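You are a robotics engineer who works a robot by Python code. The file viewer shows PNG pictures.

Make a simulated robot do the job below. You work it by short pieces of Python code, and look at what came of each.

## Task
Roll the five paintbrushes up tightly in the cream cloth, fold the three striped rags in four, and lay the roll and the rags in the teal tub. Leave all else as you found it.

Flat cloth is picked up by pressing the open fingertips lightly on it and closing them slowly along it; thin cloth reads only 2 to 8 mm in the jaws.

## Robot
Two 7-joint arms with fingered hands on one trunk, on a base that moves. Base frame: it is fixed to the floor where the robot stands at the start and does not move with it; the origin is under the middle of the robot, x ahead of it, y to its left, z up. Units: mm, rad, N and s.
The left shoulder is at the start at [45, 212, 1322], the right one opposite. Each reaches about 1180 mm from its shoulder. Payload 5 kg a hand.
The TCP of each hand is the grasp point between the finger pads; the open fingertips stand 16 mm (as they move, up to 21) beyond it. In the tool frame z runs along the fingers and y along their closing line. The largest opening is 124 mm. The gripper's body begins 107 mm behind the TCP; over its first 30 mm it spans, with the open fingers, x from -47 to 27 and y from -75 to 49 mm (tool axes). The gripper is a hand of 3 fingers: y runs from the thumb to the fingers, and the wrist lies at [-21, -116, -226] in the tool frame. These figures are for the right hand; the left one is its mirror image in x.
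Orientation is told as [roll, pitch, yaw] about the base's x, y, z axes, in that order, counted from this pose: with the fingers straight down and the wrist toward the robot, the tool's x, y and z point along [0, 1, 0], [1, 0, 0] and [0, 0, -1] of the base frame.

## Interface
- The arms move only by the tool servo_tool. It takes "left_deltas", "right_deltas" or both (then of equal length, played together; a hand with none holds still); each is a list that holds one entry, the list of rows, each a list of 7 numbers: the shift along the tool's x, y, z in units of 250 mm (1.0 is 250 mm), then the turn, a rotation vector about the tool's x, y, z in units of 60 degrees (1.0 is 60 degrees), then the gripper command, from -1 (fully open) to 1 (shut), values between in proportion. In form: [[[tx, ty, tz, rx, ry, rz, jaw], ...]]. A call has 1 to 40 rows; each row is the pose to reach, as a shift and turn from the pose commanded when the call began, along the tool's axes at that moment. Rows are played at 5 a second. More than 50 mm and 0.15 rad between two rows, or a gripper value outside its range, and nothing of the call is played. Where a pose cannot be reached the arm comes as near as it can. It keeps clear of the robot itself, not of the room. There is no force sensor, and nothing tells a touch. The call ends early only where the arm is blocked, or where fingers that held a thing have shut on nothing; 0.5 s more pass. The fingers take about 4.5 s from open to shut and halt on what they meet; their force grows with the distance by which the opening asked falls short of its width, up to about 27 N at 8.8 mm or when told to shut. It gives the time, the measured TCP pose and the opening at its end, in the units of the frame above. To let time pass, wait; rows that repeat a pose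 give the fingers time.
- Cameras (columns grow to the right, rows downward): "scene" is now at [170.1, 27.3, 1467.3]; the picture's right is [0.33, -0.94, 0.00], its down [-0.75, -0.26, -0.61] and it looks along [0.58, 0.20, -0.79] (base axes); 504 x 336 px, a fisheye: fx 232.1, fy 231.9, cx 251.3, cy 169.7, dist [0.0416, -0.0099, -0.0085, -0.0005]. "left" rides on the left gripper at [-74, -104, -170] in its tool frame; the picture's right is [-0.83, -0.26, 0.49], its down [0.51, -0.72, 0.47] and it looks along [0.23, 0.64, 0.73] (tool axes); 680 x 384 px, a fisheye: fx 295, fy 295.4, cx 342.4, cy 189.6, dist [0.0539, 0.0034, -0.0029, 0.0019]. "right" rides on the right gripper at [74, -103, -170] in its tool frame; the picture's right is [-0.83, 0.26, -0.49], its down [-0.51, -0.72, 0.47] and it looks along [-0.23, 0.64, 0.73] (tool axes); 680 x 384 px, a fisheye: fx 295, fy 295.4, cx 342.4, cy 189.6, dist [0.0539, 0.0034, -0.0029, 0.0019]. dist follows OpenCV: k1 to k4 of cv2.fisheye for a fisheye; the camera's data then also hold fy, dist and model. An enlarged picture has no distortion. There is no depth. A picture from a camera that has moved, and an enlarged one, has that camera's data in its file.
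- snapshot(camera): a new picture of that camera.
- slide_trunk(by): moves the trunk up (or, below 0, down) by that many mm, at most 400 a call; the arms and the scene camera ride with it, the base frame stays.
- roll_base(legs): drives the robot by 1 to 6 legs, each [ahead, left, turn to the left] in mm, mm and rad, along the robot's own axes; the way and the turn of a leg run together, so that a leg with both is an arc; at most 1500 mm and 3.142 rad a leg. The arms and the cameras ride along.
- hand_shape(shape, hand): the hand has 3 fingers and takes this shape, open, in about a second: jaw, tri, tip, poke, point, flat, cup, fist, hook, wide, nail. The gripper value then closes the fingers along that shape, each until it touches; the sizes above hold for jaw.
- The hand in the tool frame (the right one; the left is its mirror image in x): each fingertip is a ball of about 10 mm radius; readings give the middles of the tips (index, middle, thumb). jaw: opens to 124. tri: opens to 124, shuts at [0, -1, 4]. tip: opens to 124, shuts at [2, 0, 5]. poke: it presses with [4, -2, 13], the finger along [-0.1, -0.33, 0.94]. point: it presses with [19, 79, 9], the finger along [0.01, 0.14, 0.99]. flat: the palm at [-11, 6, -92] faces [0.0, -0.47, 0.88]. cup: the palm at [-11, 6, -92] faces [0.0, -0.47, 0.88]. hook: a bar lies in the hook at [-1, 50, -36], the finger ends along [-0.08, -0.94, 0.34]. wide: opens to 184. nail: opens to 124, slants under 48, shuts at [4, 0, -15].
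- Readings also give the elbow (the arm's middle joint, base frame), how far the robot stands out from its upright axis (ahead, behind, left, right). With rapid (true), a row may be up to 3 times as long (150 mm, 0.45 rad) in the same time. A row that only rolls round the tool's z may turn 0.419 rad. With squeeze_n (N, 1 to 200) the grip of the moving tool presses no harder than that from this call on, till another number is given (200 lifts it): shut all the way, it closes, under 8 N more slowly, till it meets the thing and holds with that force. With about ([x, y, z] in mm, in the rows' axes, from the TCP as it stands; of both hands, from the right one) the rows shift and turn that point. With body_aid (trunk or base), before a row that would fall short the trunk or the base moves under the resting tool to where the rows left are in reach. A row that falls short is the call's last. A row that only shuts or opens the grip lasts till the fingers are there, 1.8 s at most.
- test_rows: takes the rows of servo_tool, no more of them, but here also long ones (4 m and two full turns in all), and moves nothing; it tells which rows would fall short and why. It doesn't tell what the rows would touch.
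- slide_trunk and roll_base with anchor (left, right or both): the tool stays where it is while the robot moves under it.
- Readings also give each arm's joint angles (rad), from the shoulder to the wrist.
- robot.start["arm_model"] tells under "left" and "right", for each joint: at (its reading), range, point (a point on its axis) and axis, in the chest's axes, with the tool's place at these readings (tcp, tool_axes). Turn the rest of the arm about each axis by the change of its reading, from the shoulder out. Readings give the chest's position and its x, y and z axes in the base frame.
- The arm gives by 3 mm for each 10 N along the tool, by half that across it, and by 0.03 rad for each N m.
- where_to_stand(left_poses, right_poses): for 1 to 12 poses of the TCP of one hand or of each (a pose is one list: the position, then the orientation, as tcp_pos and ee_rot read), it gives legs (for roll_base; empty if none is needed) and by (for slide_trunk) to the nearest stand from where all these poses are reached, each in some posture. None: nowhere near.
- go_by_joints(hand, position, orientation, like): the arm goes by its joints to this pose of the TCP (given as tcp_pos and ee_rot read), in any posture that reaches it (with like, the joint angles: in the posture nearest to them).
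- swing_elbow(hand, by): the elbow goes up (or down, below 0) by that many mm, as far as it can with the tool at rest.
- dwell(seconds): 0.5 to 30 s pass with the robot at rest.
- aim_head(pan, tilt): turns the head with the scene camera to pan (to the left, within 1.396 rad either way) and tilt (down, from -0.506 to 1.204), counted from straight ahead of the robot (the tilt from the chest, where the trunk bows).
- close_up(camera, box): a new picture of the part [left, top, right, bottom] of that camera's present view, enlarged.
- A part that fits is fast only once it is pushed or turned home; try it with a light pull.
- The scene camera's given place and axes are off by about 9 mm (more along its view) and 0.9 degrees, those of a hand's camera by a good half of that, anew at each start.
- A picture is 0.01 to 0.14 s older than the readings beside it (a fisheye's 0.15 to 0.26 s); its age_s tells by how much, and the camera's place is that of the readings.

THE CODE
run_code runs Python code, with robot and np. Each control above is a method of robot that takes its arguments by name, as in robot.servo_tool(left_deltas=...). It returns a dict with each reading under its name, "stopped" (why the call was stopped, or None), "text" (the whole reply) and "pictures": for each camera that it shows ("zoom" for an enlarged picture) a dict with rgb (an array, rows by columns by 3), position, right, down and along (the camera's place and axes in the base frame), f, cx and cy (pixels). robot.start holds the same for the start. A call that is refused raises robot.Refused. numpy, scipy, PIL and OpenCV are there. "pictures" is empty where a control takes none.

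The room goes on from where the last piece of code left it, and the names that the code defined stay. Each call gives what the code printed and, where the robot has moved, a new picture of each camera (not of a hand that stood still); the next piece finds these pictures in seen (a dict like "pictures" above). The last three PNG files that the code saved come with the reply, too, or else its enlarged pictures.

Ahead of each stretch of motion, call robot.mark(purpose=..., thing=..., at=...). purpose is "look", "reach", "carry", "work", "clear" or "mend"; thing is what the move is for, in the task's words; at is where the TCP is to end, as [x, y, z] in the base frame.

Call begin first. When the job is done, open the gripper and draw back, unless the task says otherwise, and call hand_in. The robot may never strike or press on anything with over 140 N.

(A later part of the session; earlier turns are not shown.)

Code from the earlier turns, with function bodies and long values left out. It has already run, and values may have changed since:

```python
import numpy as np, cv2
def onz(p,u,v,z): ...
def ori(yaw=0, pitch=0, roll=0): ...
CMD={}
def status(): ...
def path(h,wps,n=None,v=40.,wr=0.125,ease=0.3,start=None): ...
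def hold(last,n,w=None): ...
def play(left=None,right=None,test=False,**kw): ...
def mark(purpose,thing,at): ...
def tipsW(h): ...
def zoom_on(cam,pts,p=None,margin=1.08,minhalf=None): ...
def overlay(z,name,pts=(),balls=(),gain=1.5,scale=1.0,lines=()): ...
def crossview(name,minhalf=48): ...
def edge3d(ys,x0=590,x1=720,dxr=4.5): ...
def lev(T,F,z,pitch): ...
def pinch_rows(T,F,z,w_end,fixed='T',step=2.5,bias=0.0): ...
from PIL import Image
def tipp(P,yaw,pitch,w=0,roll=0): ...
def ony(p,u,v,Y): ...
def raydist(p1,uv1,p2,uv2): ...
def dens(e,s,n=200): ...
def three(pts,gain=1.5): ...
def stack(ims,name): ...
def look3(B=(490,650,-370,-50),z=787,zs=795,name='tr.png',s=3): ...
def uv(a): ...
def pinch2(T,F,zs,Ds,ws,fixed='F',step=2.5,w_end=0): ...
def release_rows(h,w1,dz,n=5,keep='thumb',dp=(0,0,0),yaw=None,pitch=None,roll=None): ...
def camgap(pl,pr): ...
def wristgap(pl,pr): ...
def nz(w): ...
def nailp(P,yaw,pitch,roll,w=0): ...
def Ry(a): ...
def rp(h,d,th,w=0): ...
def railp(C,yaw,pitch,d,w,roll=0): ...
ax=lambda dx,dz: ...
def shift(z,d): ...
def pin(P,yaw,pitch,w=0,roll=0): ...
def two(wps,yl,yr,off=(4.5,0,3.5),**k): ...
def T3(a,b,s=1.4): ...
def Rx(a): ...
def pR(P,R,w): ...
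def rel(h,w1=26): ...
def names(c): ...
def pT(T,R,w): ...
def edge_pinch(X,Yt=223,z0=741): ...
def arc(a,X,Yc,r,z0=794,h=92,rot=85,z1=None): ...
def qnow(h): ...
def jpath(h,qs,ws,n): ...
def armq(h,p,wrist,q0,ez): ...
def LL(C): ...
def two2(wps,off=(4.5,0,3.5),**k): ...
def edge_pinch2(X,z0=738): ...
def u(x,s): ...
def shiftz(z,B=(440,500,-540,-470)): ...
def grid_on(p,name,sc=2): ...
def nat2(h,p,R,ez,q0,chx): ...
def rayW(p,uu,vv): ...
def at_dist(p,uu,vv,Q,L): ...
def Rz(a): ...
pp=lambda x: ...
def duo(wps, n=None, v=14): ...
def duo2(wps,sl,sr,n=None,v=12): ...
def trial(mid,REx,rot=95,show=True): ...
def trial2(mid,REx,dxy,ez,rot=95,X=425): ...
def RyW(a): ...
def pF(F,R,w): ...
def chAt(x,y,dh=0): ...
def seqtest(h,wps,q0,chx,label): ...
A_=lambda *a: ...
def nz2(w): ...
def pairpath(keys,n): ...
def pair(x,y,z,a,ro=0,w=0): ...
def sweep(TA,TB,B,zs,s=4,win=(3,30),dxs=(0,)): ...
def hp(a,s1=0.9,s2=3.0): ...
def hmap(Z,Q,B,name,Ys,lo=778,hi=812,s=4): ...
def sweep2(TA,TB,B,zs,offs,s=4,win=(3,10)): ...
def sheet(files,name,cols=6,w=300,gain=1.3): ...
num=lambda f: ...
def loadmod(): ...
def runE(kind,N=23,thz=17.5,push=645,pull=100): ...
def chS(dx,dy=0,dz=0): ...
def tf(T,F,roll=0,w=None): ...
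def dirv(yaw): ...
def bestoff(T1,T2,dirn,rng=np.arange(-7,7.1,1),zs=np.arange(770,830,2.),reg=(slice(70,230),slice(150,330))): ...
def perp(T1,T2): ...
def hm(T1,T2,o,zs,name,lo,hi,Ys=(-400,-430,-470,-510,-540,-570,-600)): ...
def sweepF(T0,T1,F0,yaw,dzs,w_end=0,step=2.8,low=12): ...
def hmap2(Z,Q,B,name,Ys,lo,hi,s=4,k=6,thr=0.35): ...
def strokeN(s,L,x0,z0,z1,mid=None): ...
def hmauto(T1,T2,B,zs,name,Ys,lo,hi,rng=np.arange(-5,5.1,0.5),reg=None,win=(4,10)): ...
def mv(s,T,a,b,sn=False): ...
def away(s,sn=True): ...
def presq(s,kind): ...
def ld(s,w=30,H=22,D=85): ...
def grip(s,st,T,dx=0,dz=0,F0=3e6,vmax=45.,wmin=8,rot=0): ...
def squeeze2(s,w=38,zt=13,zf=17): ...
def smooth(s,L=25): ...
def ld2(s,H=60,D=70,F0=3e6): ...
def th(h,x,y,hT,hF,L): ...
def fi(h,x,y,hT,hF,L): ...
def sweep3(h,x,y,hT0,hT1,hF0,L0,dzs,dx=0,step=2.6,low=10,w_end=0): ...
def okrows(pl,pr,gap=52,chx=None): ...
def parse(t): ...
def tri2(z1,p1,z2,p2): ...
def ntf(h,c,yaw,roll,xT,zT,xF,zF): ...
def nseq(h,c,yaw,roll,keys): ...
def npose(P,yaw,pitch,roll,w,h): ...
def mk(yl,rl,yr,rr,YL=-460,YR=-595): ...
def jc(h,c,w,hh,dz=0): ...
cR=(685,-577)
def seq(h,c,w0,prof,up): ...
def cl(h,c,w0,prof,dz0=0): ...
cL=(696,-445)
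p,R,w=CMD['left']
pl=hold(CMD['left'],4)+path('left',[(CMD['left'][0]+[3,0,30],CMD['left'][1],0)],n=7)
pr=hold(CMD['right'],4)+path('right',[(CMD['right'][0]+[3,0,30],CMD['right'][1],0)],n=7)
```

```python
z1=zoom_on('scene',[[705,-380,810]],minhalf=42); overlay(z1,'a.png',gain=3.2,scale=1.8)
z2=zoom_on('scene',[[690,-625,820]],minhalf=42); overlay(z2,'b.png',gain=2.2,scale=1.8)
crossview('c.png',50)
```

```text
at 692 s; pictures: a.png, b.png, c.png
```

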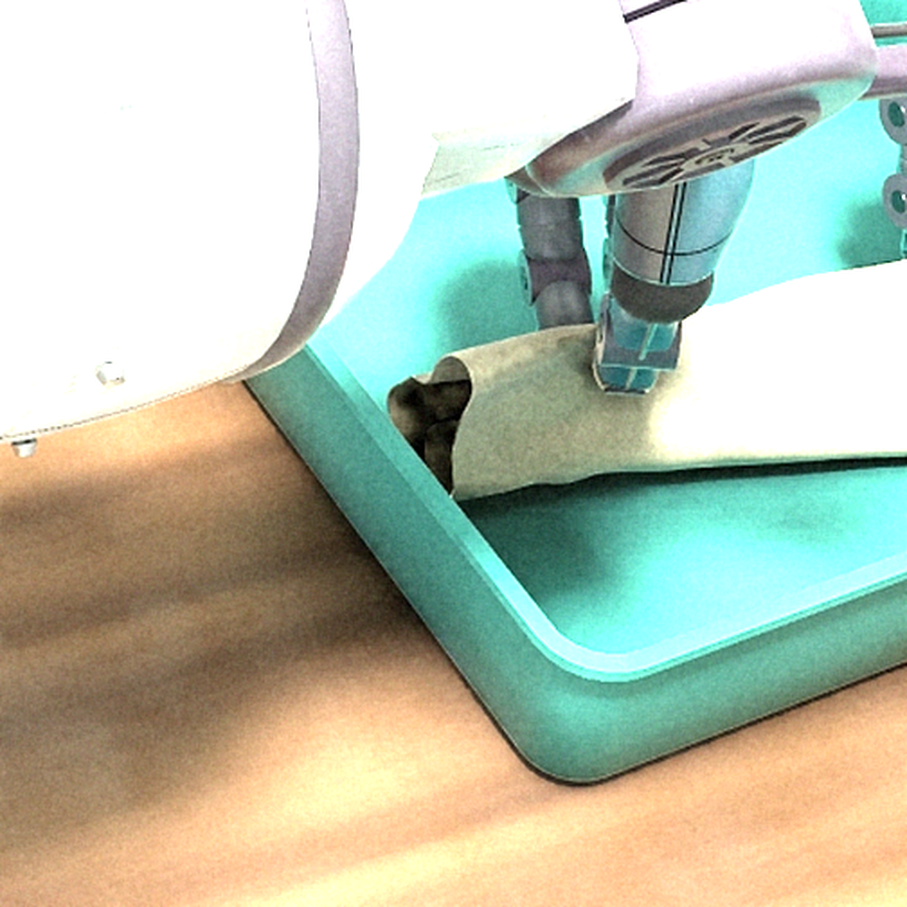

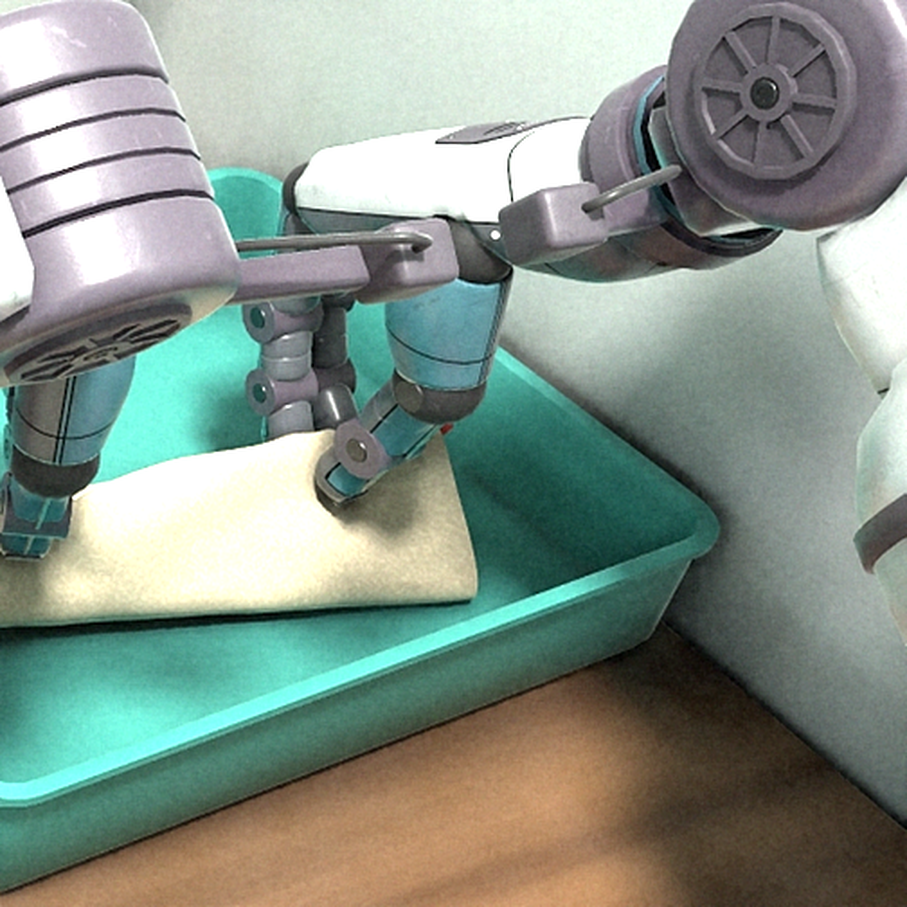

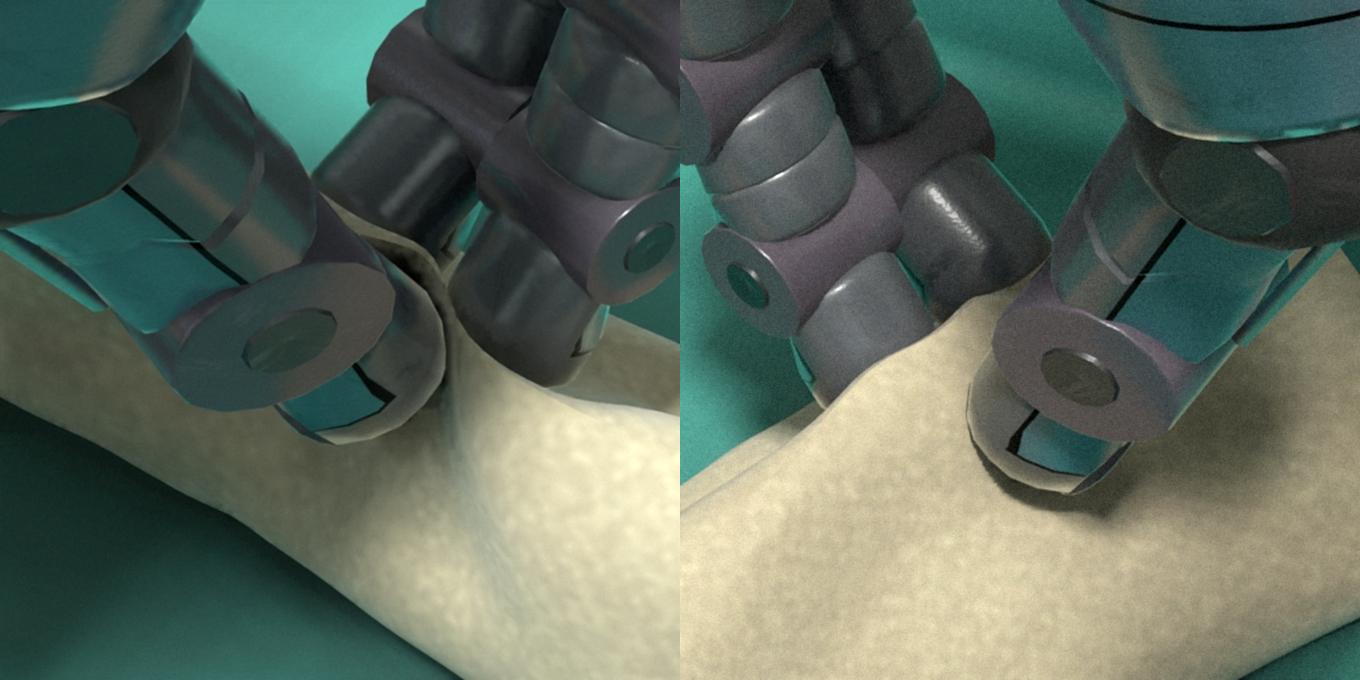

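```python
pL,RL_,_=CMD['left']; pR,RR_,_=CMD['right']
pl=path('left',[(pL+[22,-1,12],RL_,0),(pL+[58,-3,8],RL_,0)],n=11); pr=path('right',[(pR+[24,0,11],RR_,0),(pR+[62,0,6],RR_,0)],n=11)
if okrows(pl,pr,gap=47):
    mark('mend','cream cloth',pr[-1][0]); play(pl,pr)
status(); print(tipsW('left').round(),tipsW('right').round())
zl,zr,zs=three([(650,-400,786),(790,-420,786),(640,-630,786),(790,-650,786),(750,-550,860)])
```

```text
left err 0.1 margin [1.1, 0.34, 0.96, 1.13, 2.05, 0.84, 1.6] elbowY 74.0 wristY -355.0 max dw 0.0
right err 0.1 margin [1.88, 1.1, 2.41, 0.87, 2.0, 0.65, 2.98] elbowY -554.0 wristY -604.0 max dw 0.0
camgap 52
left W [ 757.6 -447.4  846.8] ypr [-20.3   0.1  -9.1] w 4.6 | cmd-meas [-0.4  0.   0.3] [ 0.1 -0.1  0.3] elbow [ 565.   75. 1109.] q [1.86, -0.06, -1.58, 1.17, 0.82, -1.08, 1.27]
right W [ 750.2 -577.8  849.4] ypr [-3.  -0.1  2.9] w 7.8 | cmd-meas [-0.2  0.5  1. ] [0.1 0.1 0. ] elbow [ 221. -538.  924.] q [1.08, 0.7, -0.16, 1.49, 0.82, -1.33, -0.03]
t 695.0 stopped None trunk [-409.0, 155.0]
[[ 764. -458.  845.]
 [ 770. -435.  842.]
 [ 750. -445.  846.]] [[ 763. -571.  846.]
 [ 762. -594.  845.]
 [ 738. -576.  847.]]
at 695 s; pictures: scene, right, left, a.png, b.png, c.png
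```

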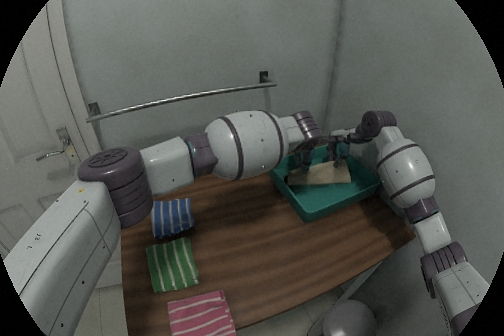

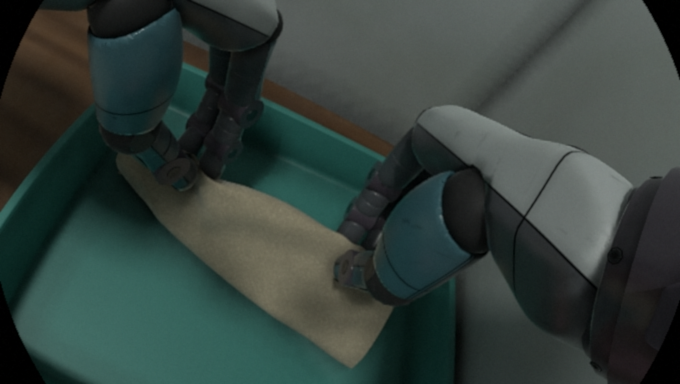

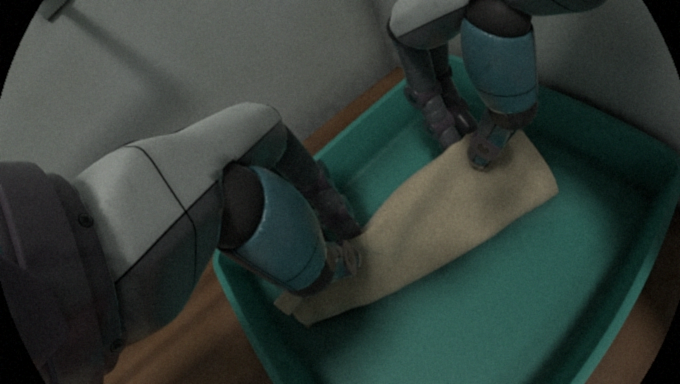

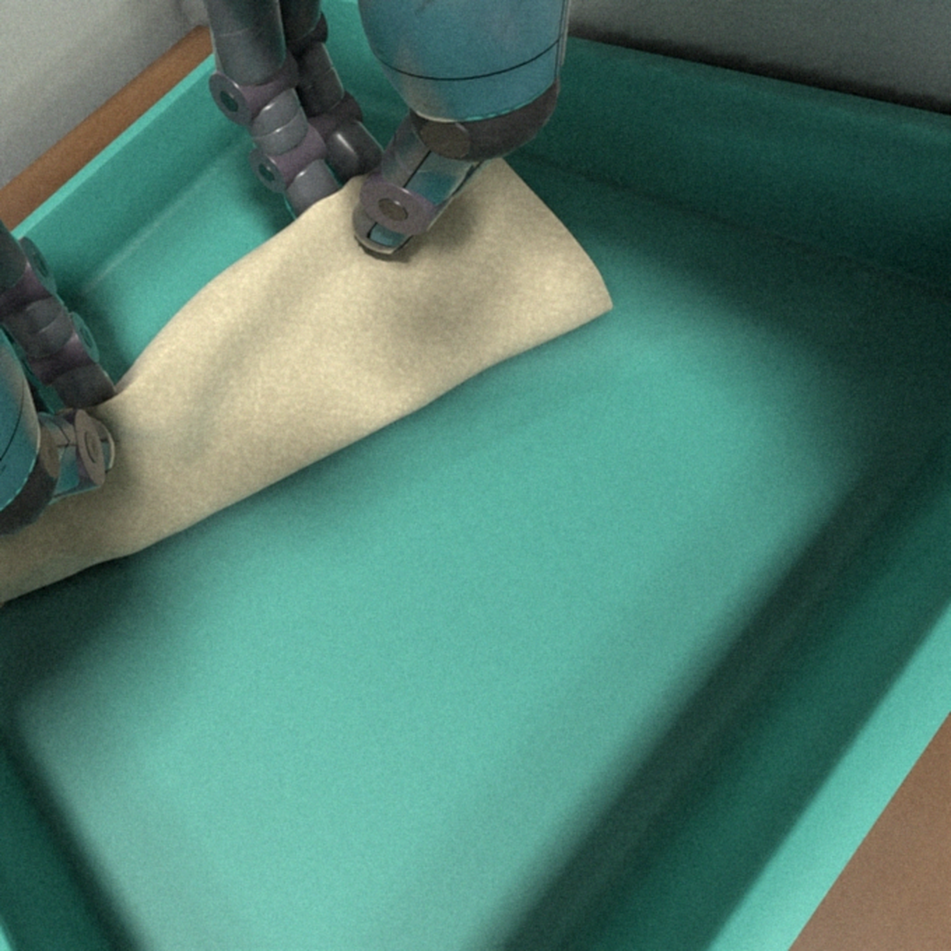

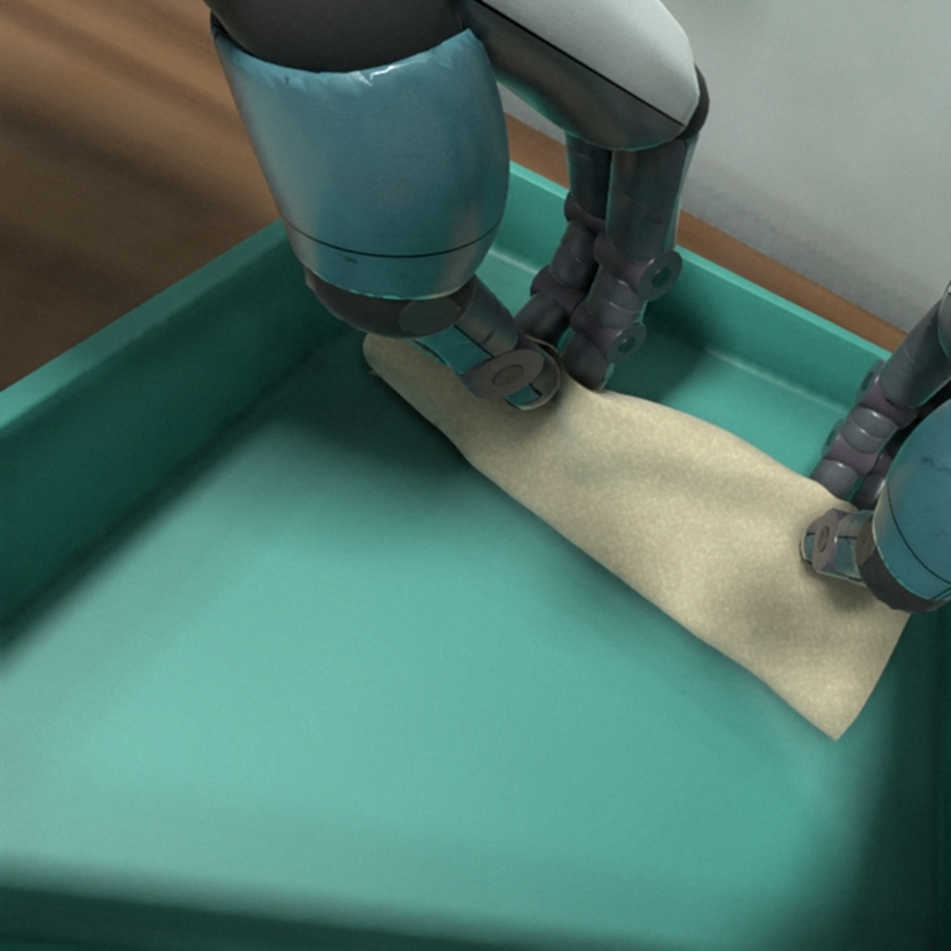

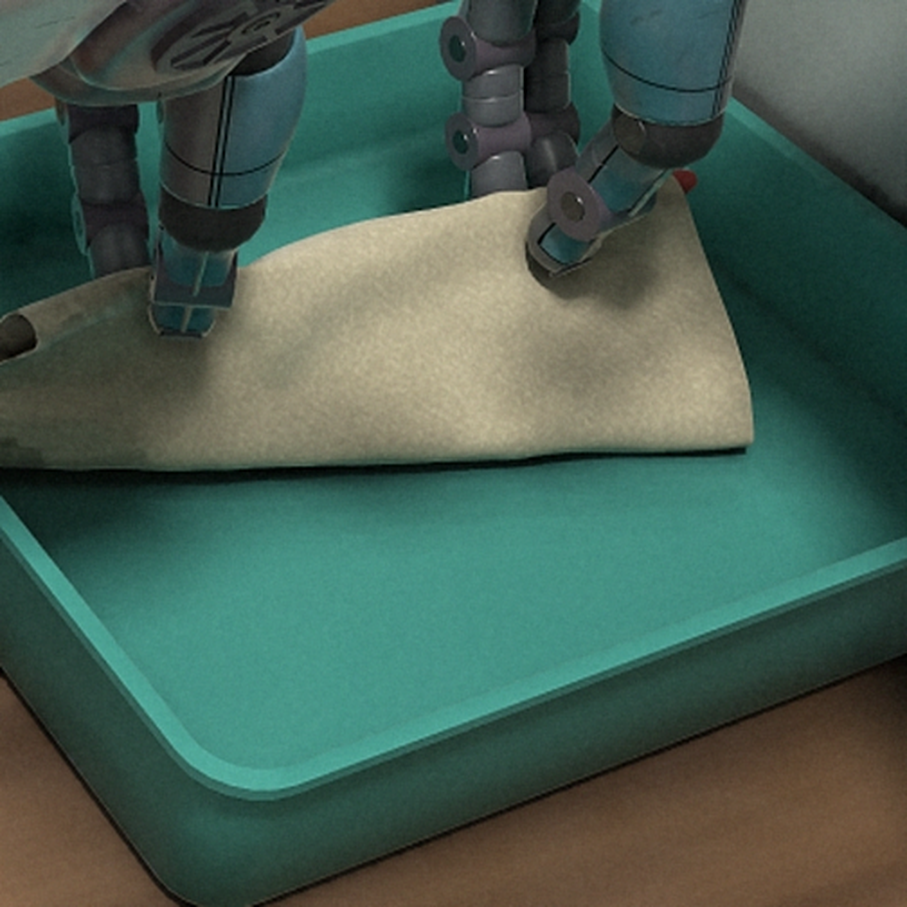

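```python
print('near',[onz(zr,u(a,1.4),u(b,1.4),791).round()[:2].tolist() for a,b in [(370,373),(470,463),(600,565),(720,650),(836,740)]])
print('near',[onz(zs,u(a,1.8),u(b,1.8),789).round()[:2].tolist() for a,b in [(0,468),(200,473),(500,462),(752,448)]])
z1=zoom_on('scene',[[760,-385,810]],minhalf=42); overlay(z1,'a.png',gain=2.6,scale=1.8)
z2=zoom_on('right',[[750,-390,800]],minhalf=40); overlay(z2,'b.png',gain=3,scale=1.3)
z3=zoom_on('left',[[750,-395,805]],minhalf=50); overlay(z3,'c.png',gain=3,scale=1.3)
```

```text
near [[754.0, -380.0], [734.0, -433.0], [714.0, -500.0], [699.0, -561.0], [681.0, -623.0]]
near [[752.0, -389.0], [728.0, -447.0], [699.0, -539.0], [676.0, -619.0]]
at 695 s; pictures: a.png, b.png, c.png
```

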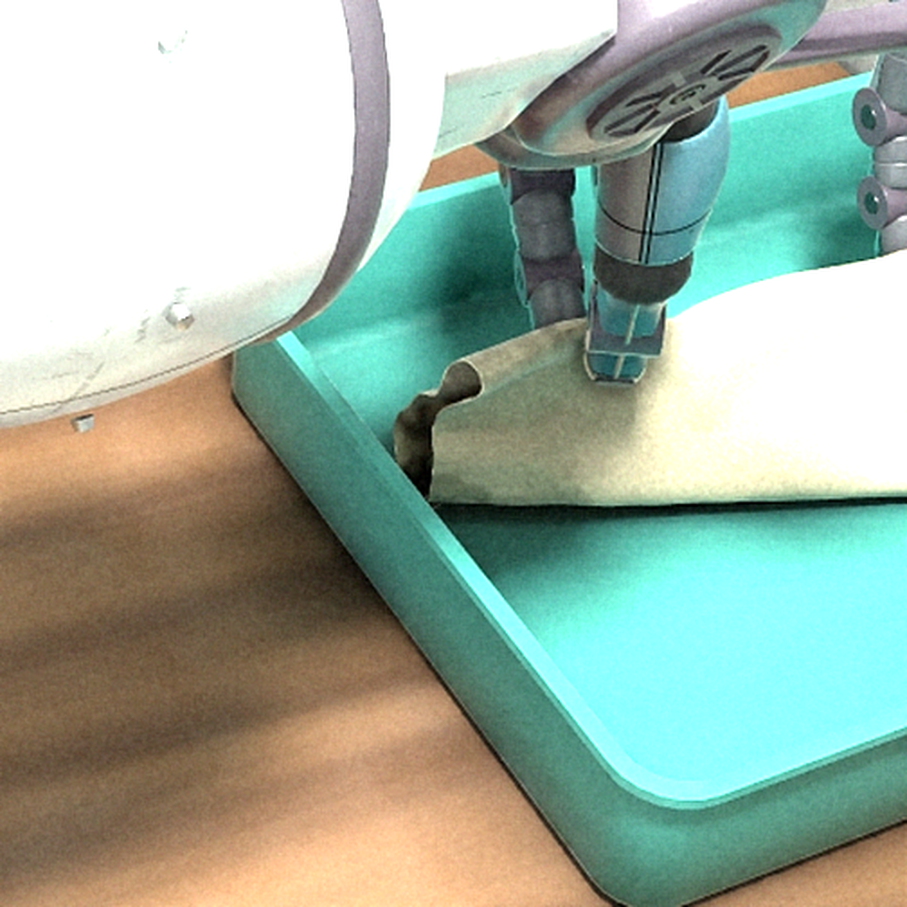

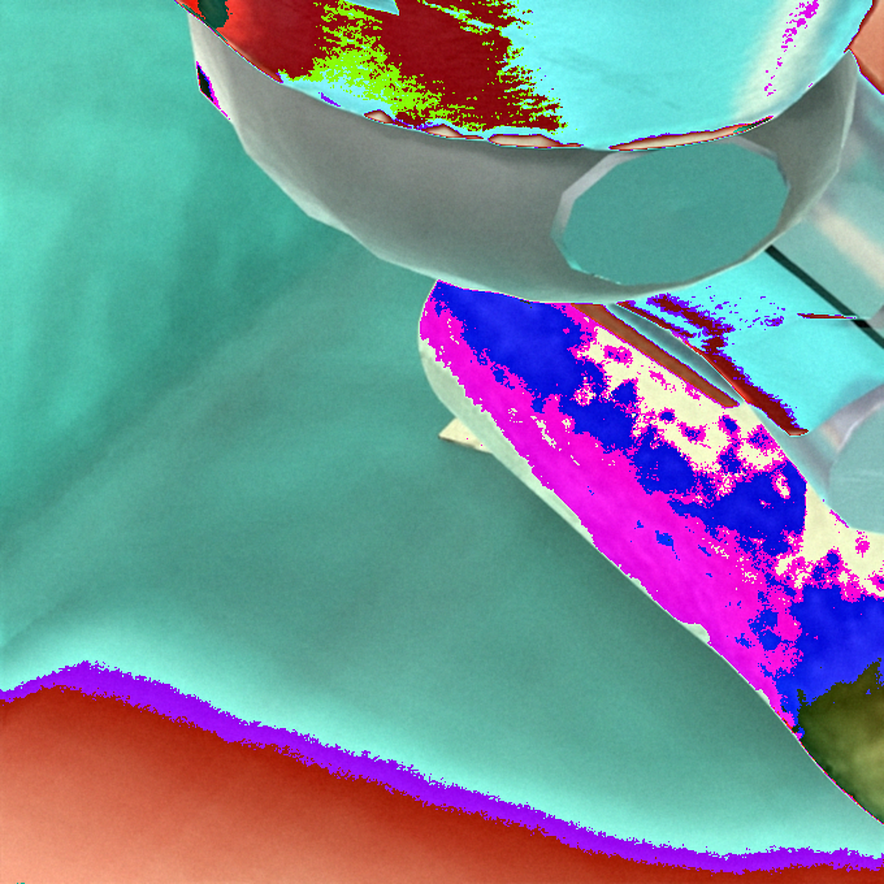

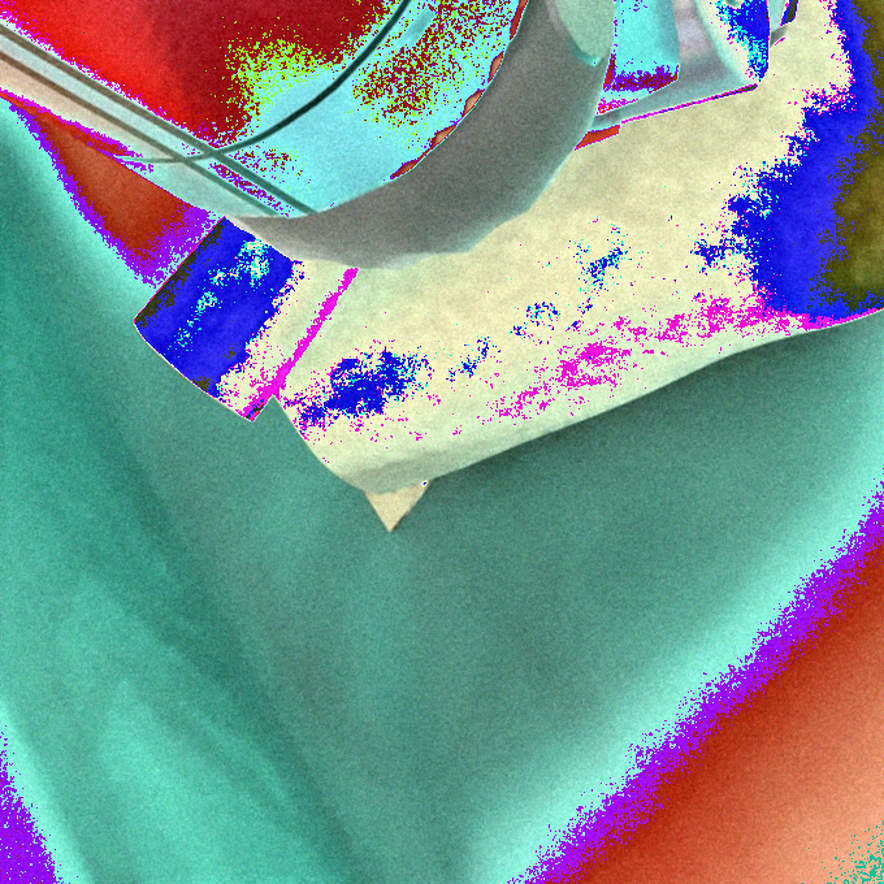

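```python
pL,RL_,_=CMD['left']; pR,RR_,_=CMD['right']
pl=path('left',[(pL+[-6,-4,30],RL_,0)],n=7); pr=path('right',[(pR+[-6,-4,30],RR_,0)],n=7)
if okrows(pl,pr,gap=47):
    mark('mend','cream cloth',pr[-1][0]); play(pl,pr)
status(); print(tipsW('left').round(),tipsW('right').round())
zl,zr,zs=three([(680,-380,786),(790,-400,786),(660,-630,786),(790,-650,786),(750,-550,890),(750,-400,880)])
```

```text
left err 0.0 margin [1.08, 0.34, 0.99, 1.14, 2.03, 0.88, 1.72] elbowY 73.0 wristY -359.0 max dw 0.0
right err 0.0 margin [1.86, 1.11, 2.41, 1.0, 2.03, 0.63, 2.98] elbowY -546.0 wristY -608.0 max dw 0.0
camgap 52
left W [ 752.1 -451.2  877.4] ypr [-20.3   0.   -9.1] w 4.6 | cmd-meas [-0.8 -0.1 -0.3] [ 0.1 -0.   0.3] elbow [ 568.   74. 1126.] q [1.89, -0.06, -1.57, 1.19, 0.84, -1.12, 1.28]
right W [ 744.1 -581.6  879.5] ypr [-3.  -0.2  2.8] w 7.8 | cmd-meas [-0.1  0.3  0.9] [ 0.2  0.2 -0. ] elbow [ 221. -546.  934.] q [1.1, 0.72, -0.15, 1.51, 0.83, -1.37, -0.01]
t 696.7 stopped None trunk [-409.0, 155.0]
[[ 758. -462.  875.]
 [ 764. -439.  872.]
 [ 744. -449.  876.]] [[ 757. -575.  876.]
 [ 756. -598.  875.]
 [ 732. -580.  877.]]
at 697 s; pictures: scene, right, left, a.png, b.png, c.png
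```

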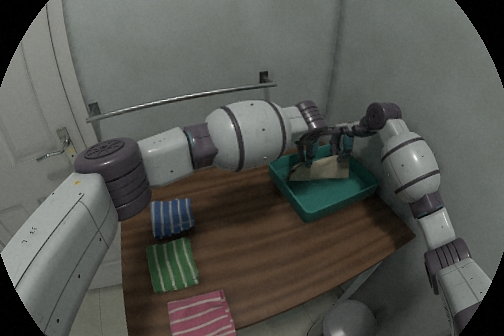

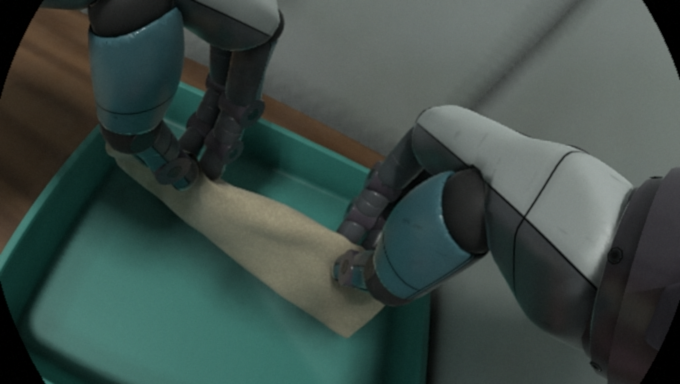

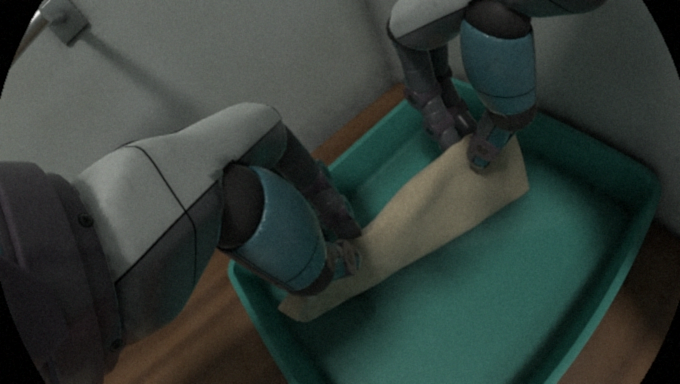

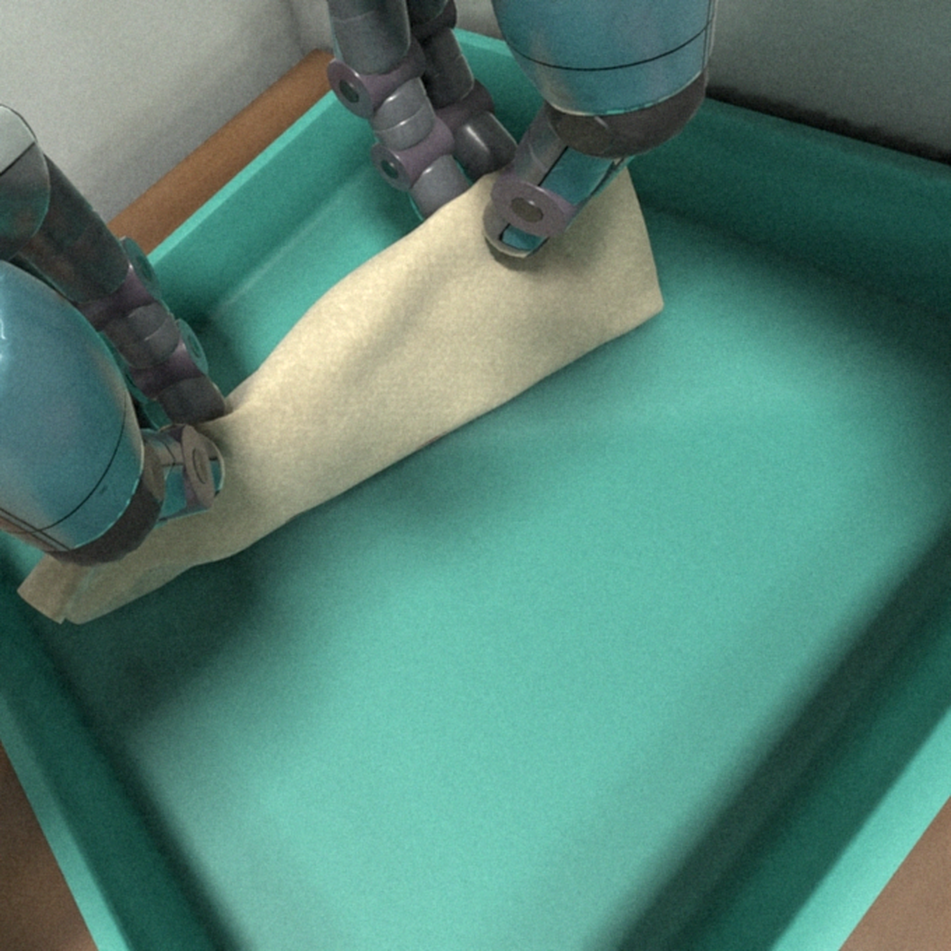

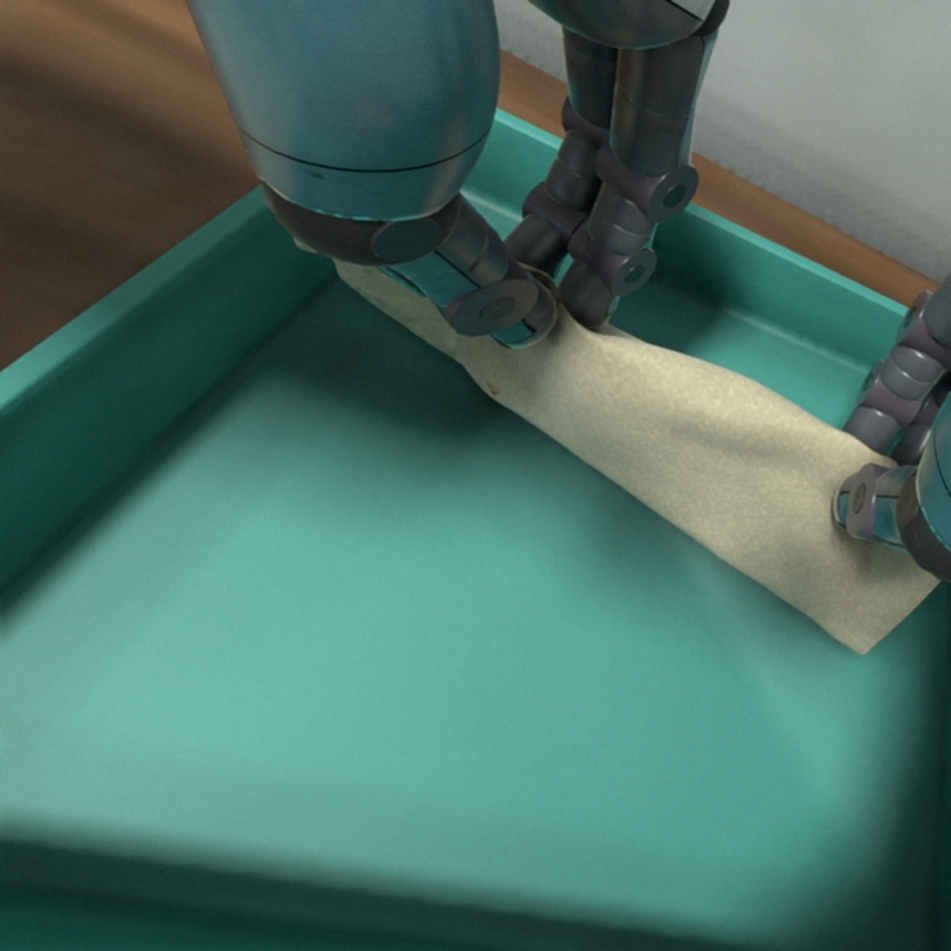

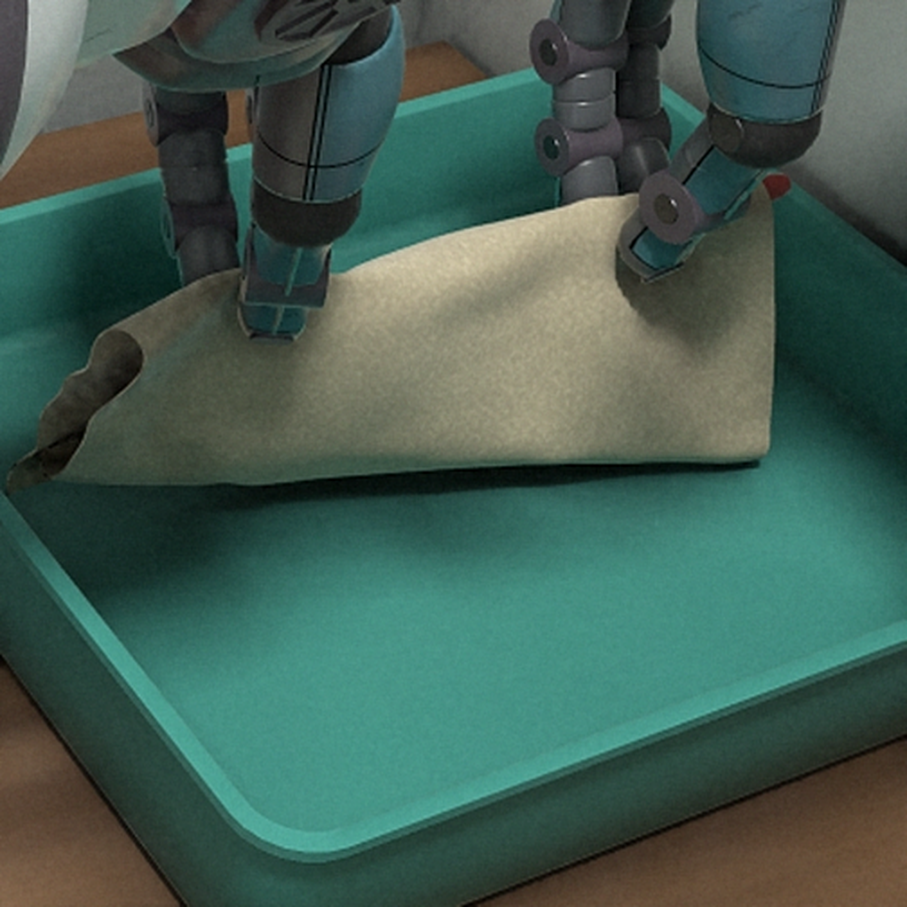

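```python
r=robot.close_up(camera='scene',box=[275,150,331,206]); z1=r['pictures']['zoom']
im=Image.fromarray(np.clip((z1['rgb']/255.)**0.6*290,0,255).astype(np.uint8)).resize((1000,1000),Image.LANCZOS); im.save('a.png')
z2=zoom_on('right',[[735,-440,820]],minhalf=45); overlay(z2,'b.png',gain=1.8,scale=1.3)
z3=zoom_on('left',[[760,-385,830]],minhalf=50); overlay(z3,'c.png',gain=2.0,scale=1.3)
```

```text
at 698 s; pictures: a.png, b.png, c.png
```

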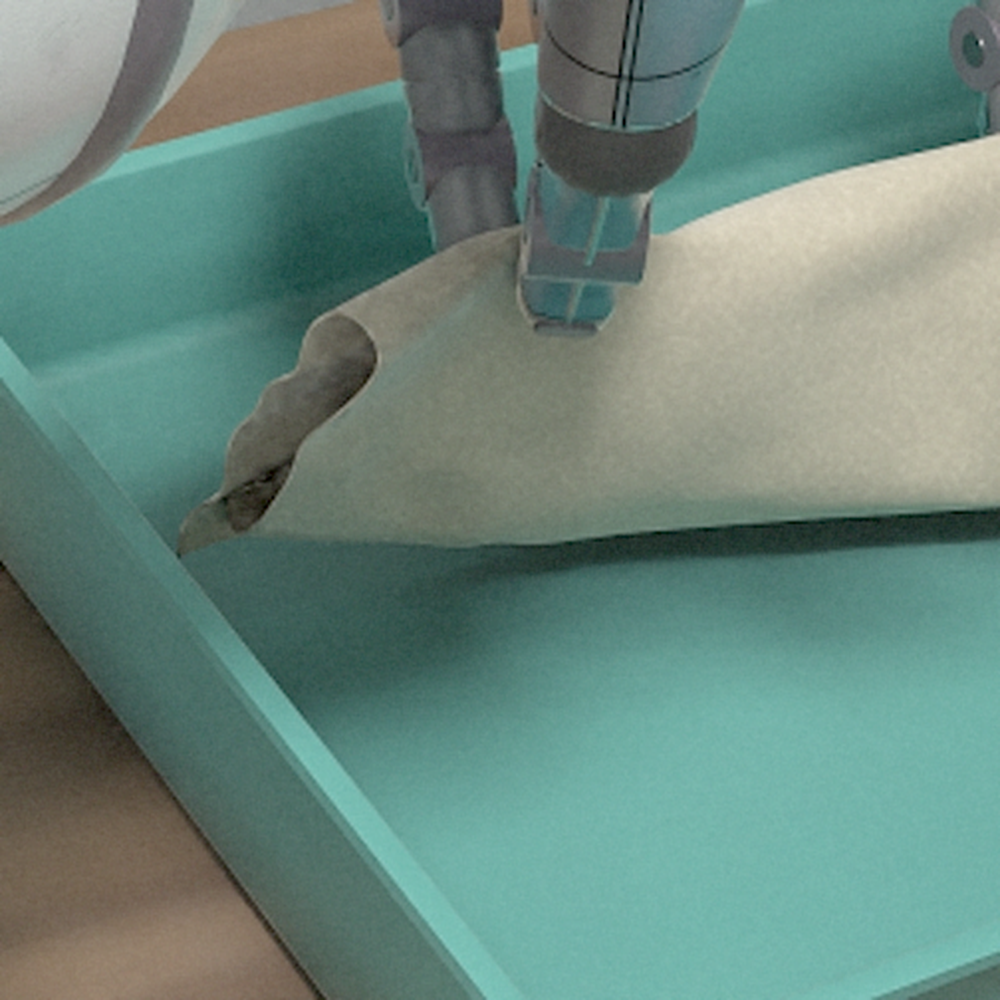

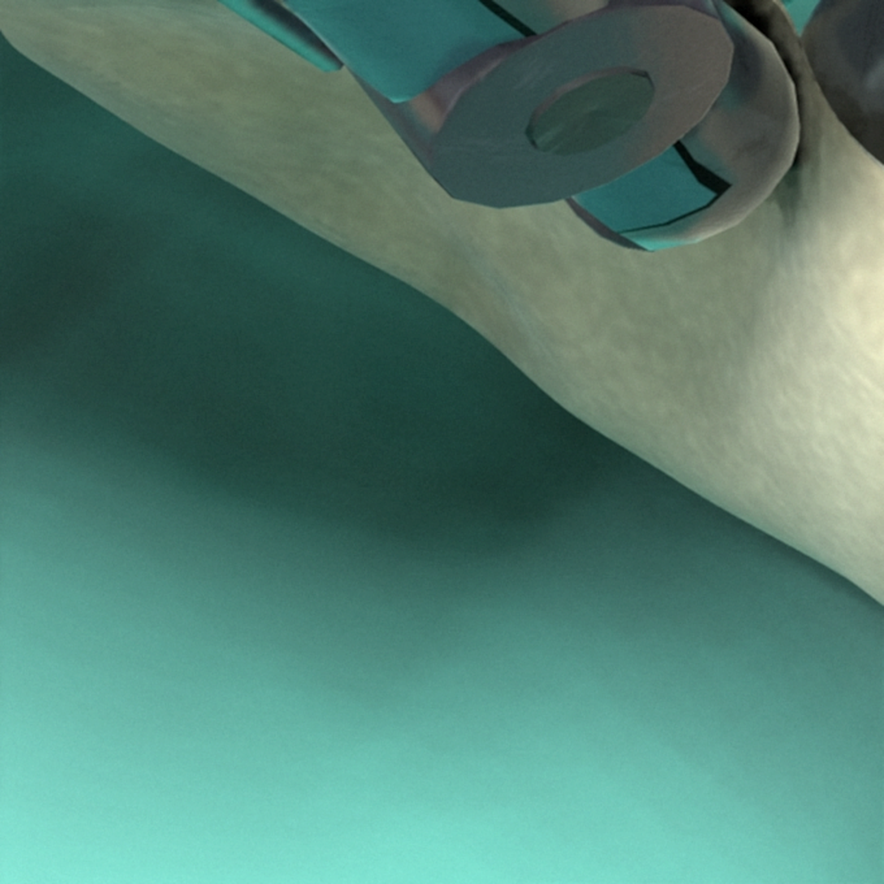

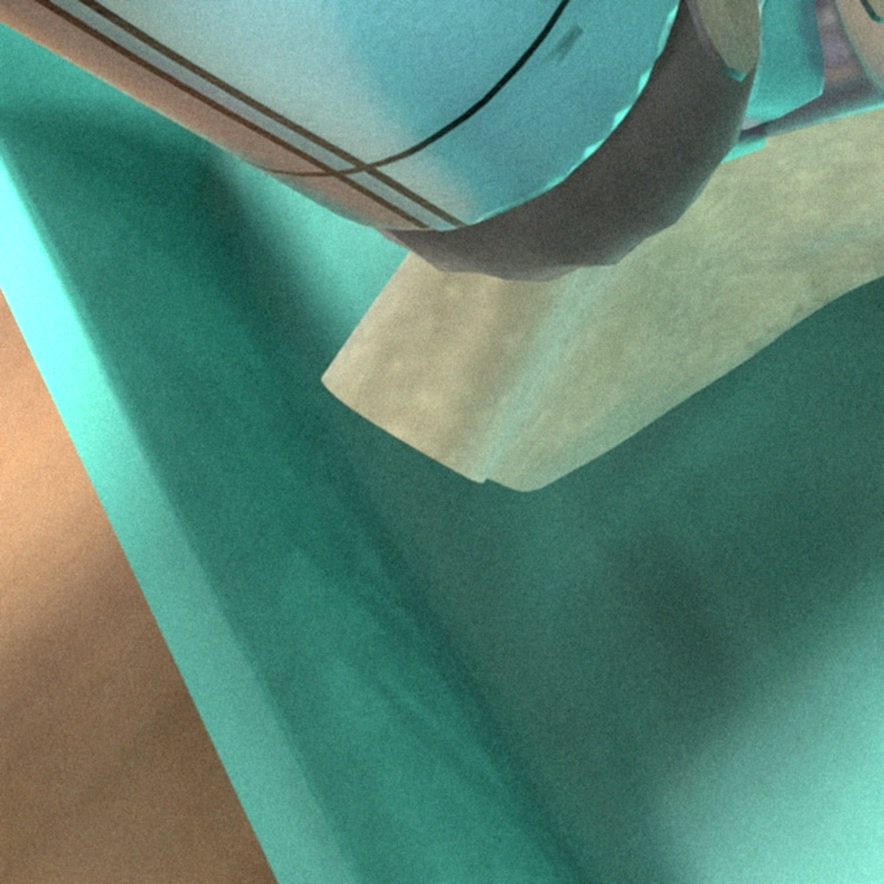

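```python
def jp(P,yaw,pitch,roll,w=0):
    R=ori(yaw,pitch,roll); return (np.asarray(P,float)-R@np.array([0,0,4.4]),R,w)
pl=path('left',[jp((722,-453,861),-20,-5,-9),jp((700,-453,852),-20,-10,-9),jp((690,-453,836),-20,-12,-9),jp((686,-453,818),-20,-12,-9)],n=18)
pr=path('right',[jp((718,-583,872),-3,-5,3),jp((700,-583,860),-3,-10,3),jp((686,-583,840),-3,-12,3),jp((680,-583,819),-3,-12,3)],n=18)
if okrows(pl,pr,gap=47):
    mark('mend','cream cloth',pr[-1][0]); play(pl,pr)
status(); print(tipsW('left').round(),tipsW('right').round())
zl,zr,zs=three([(650,-380,786),(790,-400,786),(640,-630,786),(790,-650,786),(690,-550,840)])
```

```text
left err 0.2 margin [1.08, 0.34, 0.88, 1.07, 2.03, 0.84, 1.39] elbowY 74.0 wristY -358.0 max dw 0.0
right err 0.2 margin [1.87, 1.13, 2.42, 0.79, 2.0, 0.63, 2.95] elbowY -552.0 wristY -609.0 max dw 0.0
camgap 52
left W [ 685.3 -451.7  822.2] ypr [-20.1 -12.   -9.4] w 1.1 | cmd-meas [ 0.1 -0.4  0.1] [ 0.4 -0.2  0.2] elbow [ 564.   95. 1084.] q [1.81, -0.02, -1.69, 1.44, 0.45, -1.16, 1.61]
right W [ 679.6 -583.2  823.6] ypr [ -3.  -11.8   2.8] w 7.6 | cmd-meas [-0.5  0.  -0.3] [ 0.2 -0.2  0. ] elbow [ 103. -540.  882.] q [0.74, 0.75, 0.05, 1.72, 0.86, -1.1, -0.04]
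t 701.8 stopped None trunk [-409.0, 155.0]
[[ 692. -464.  820.]
 [ 697. -440.  818.]
 [ 678. -450.  819.]] [[ 693. -577.  822.]
 [ 692. -599.  821.]
 [ 668. -582.  819.]]
at 702 s; pictures: scene, right, left, a.png, b.png, c.png
```

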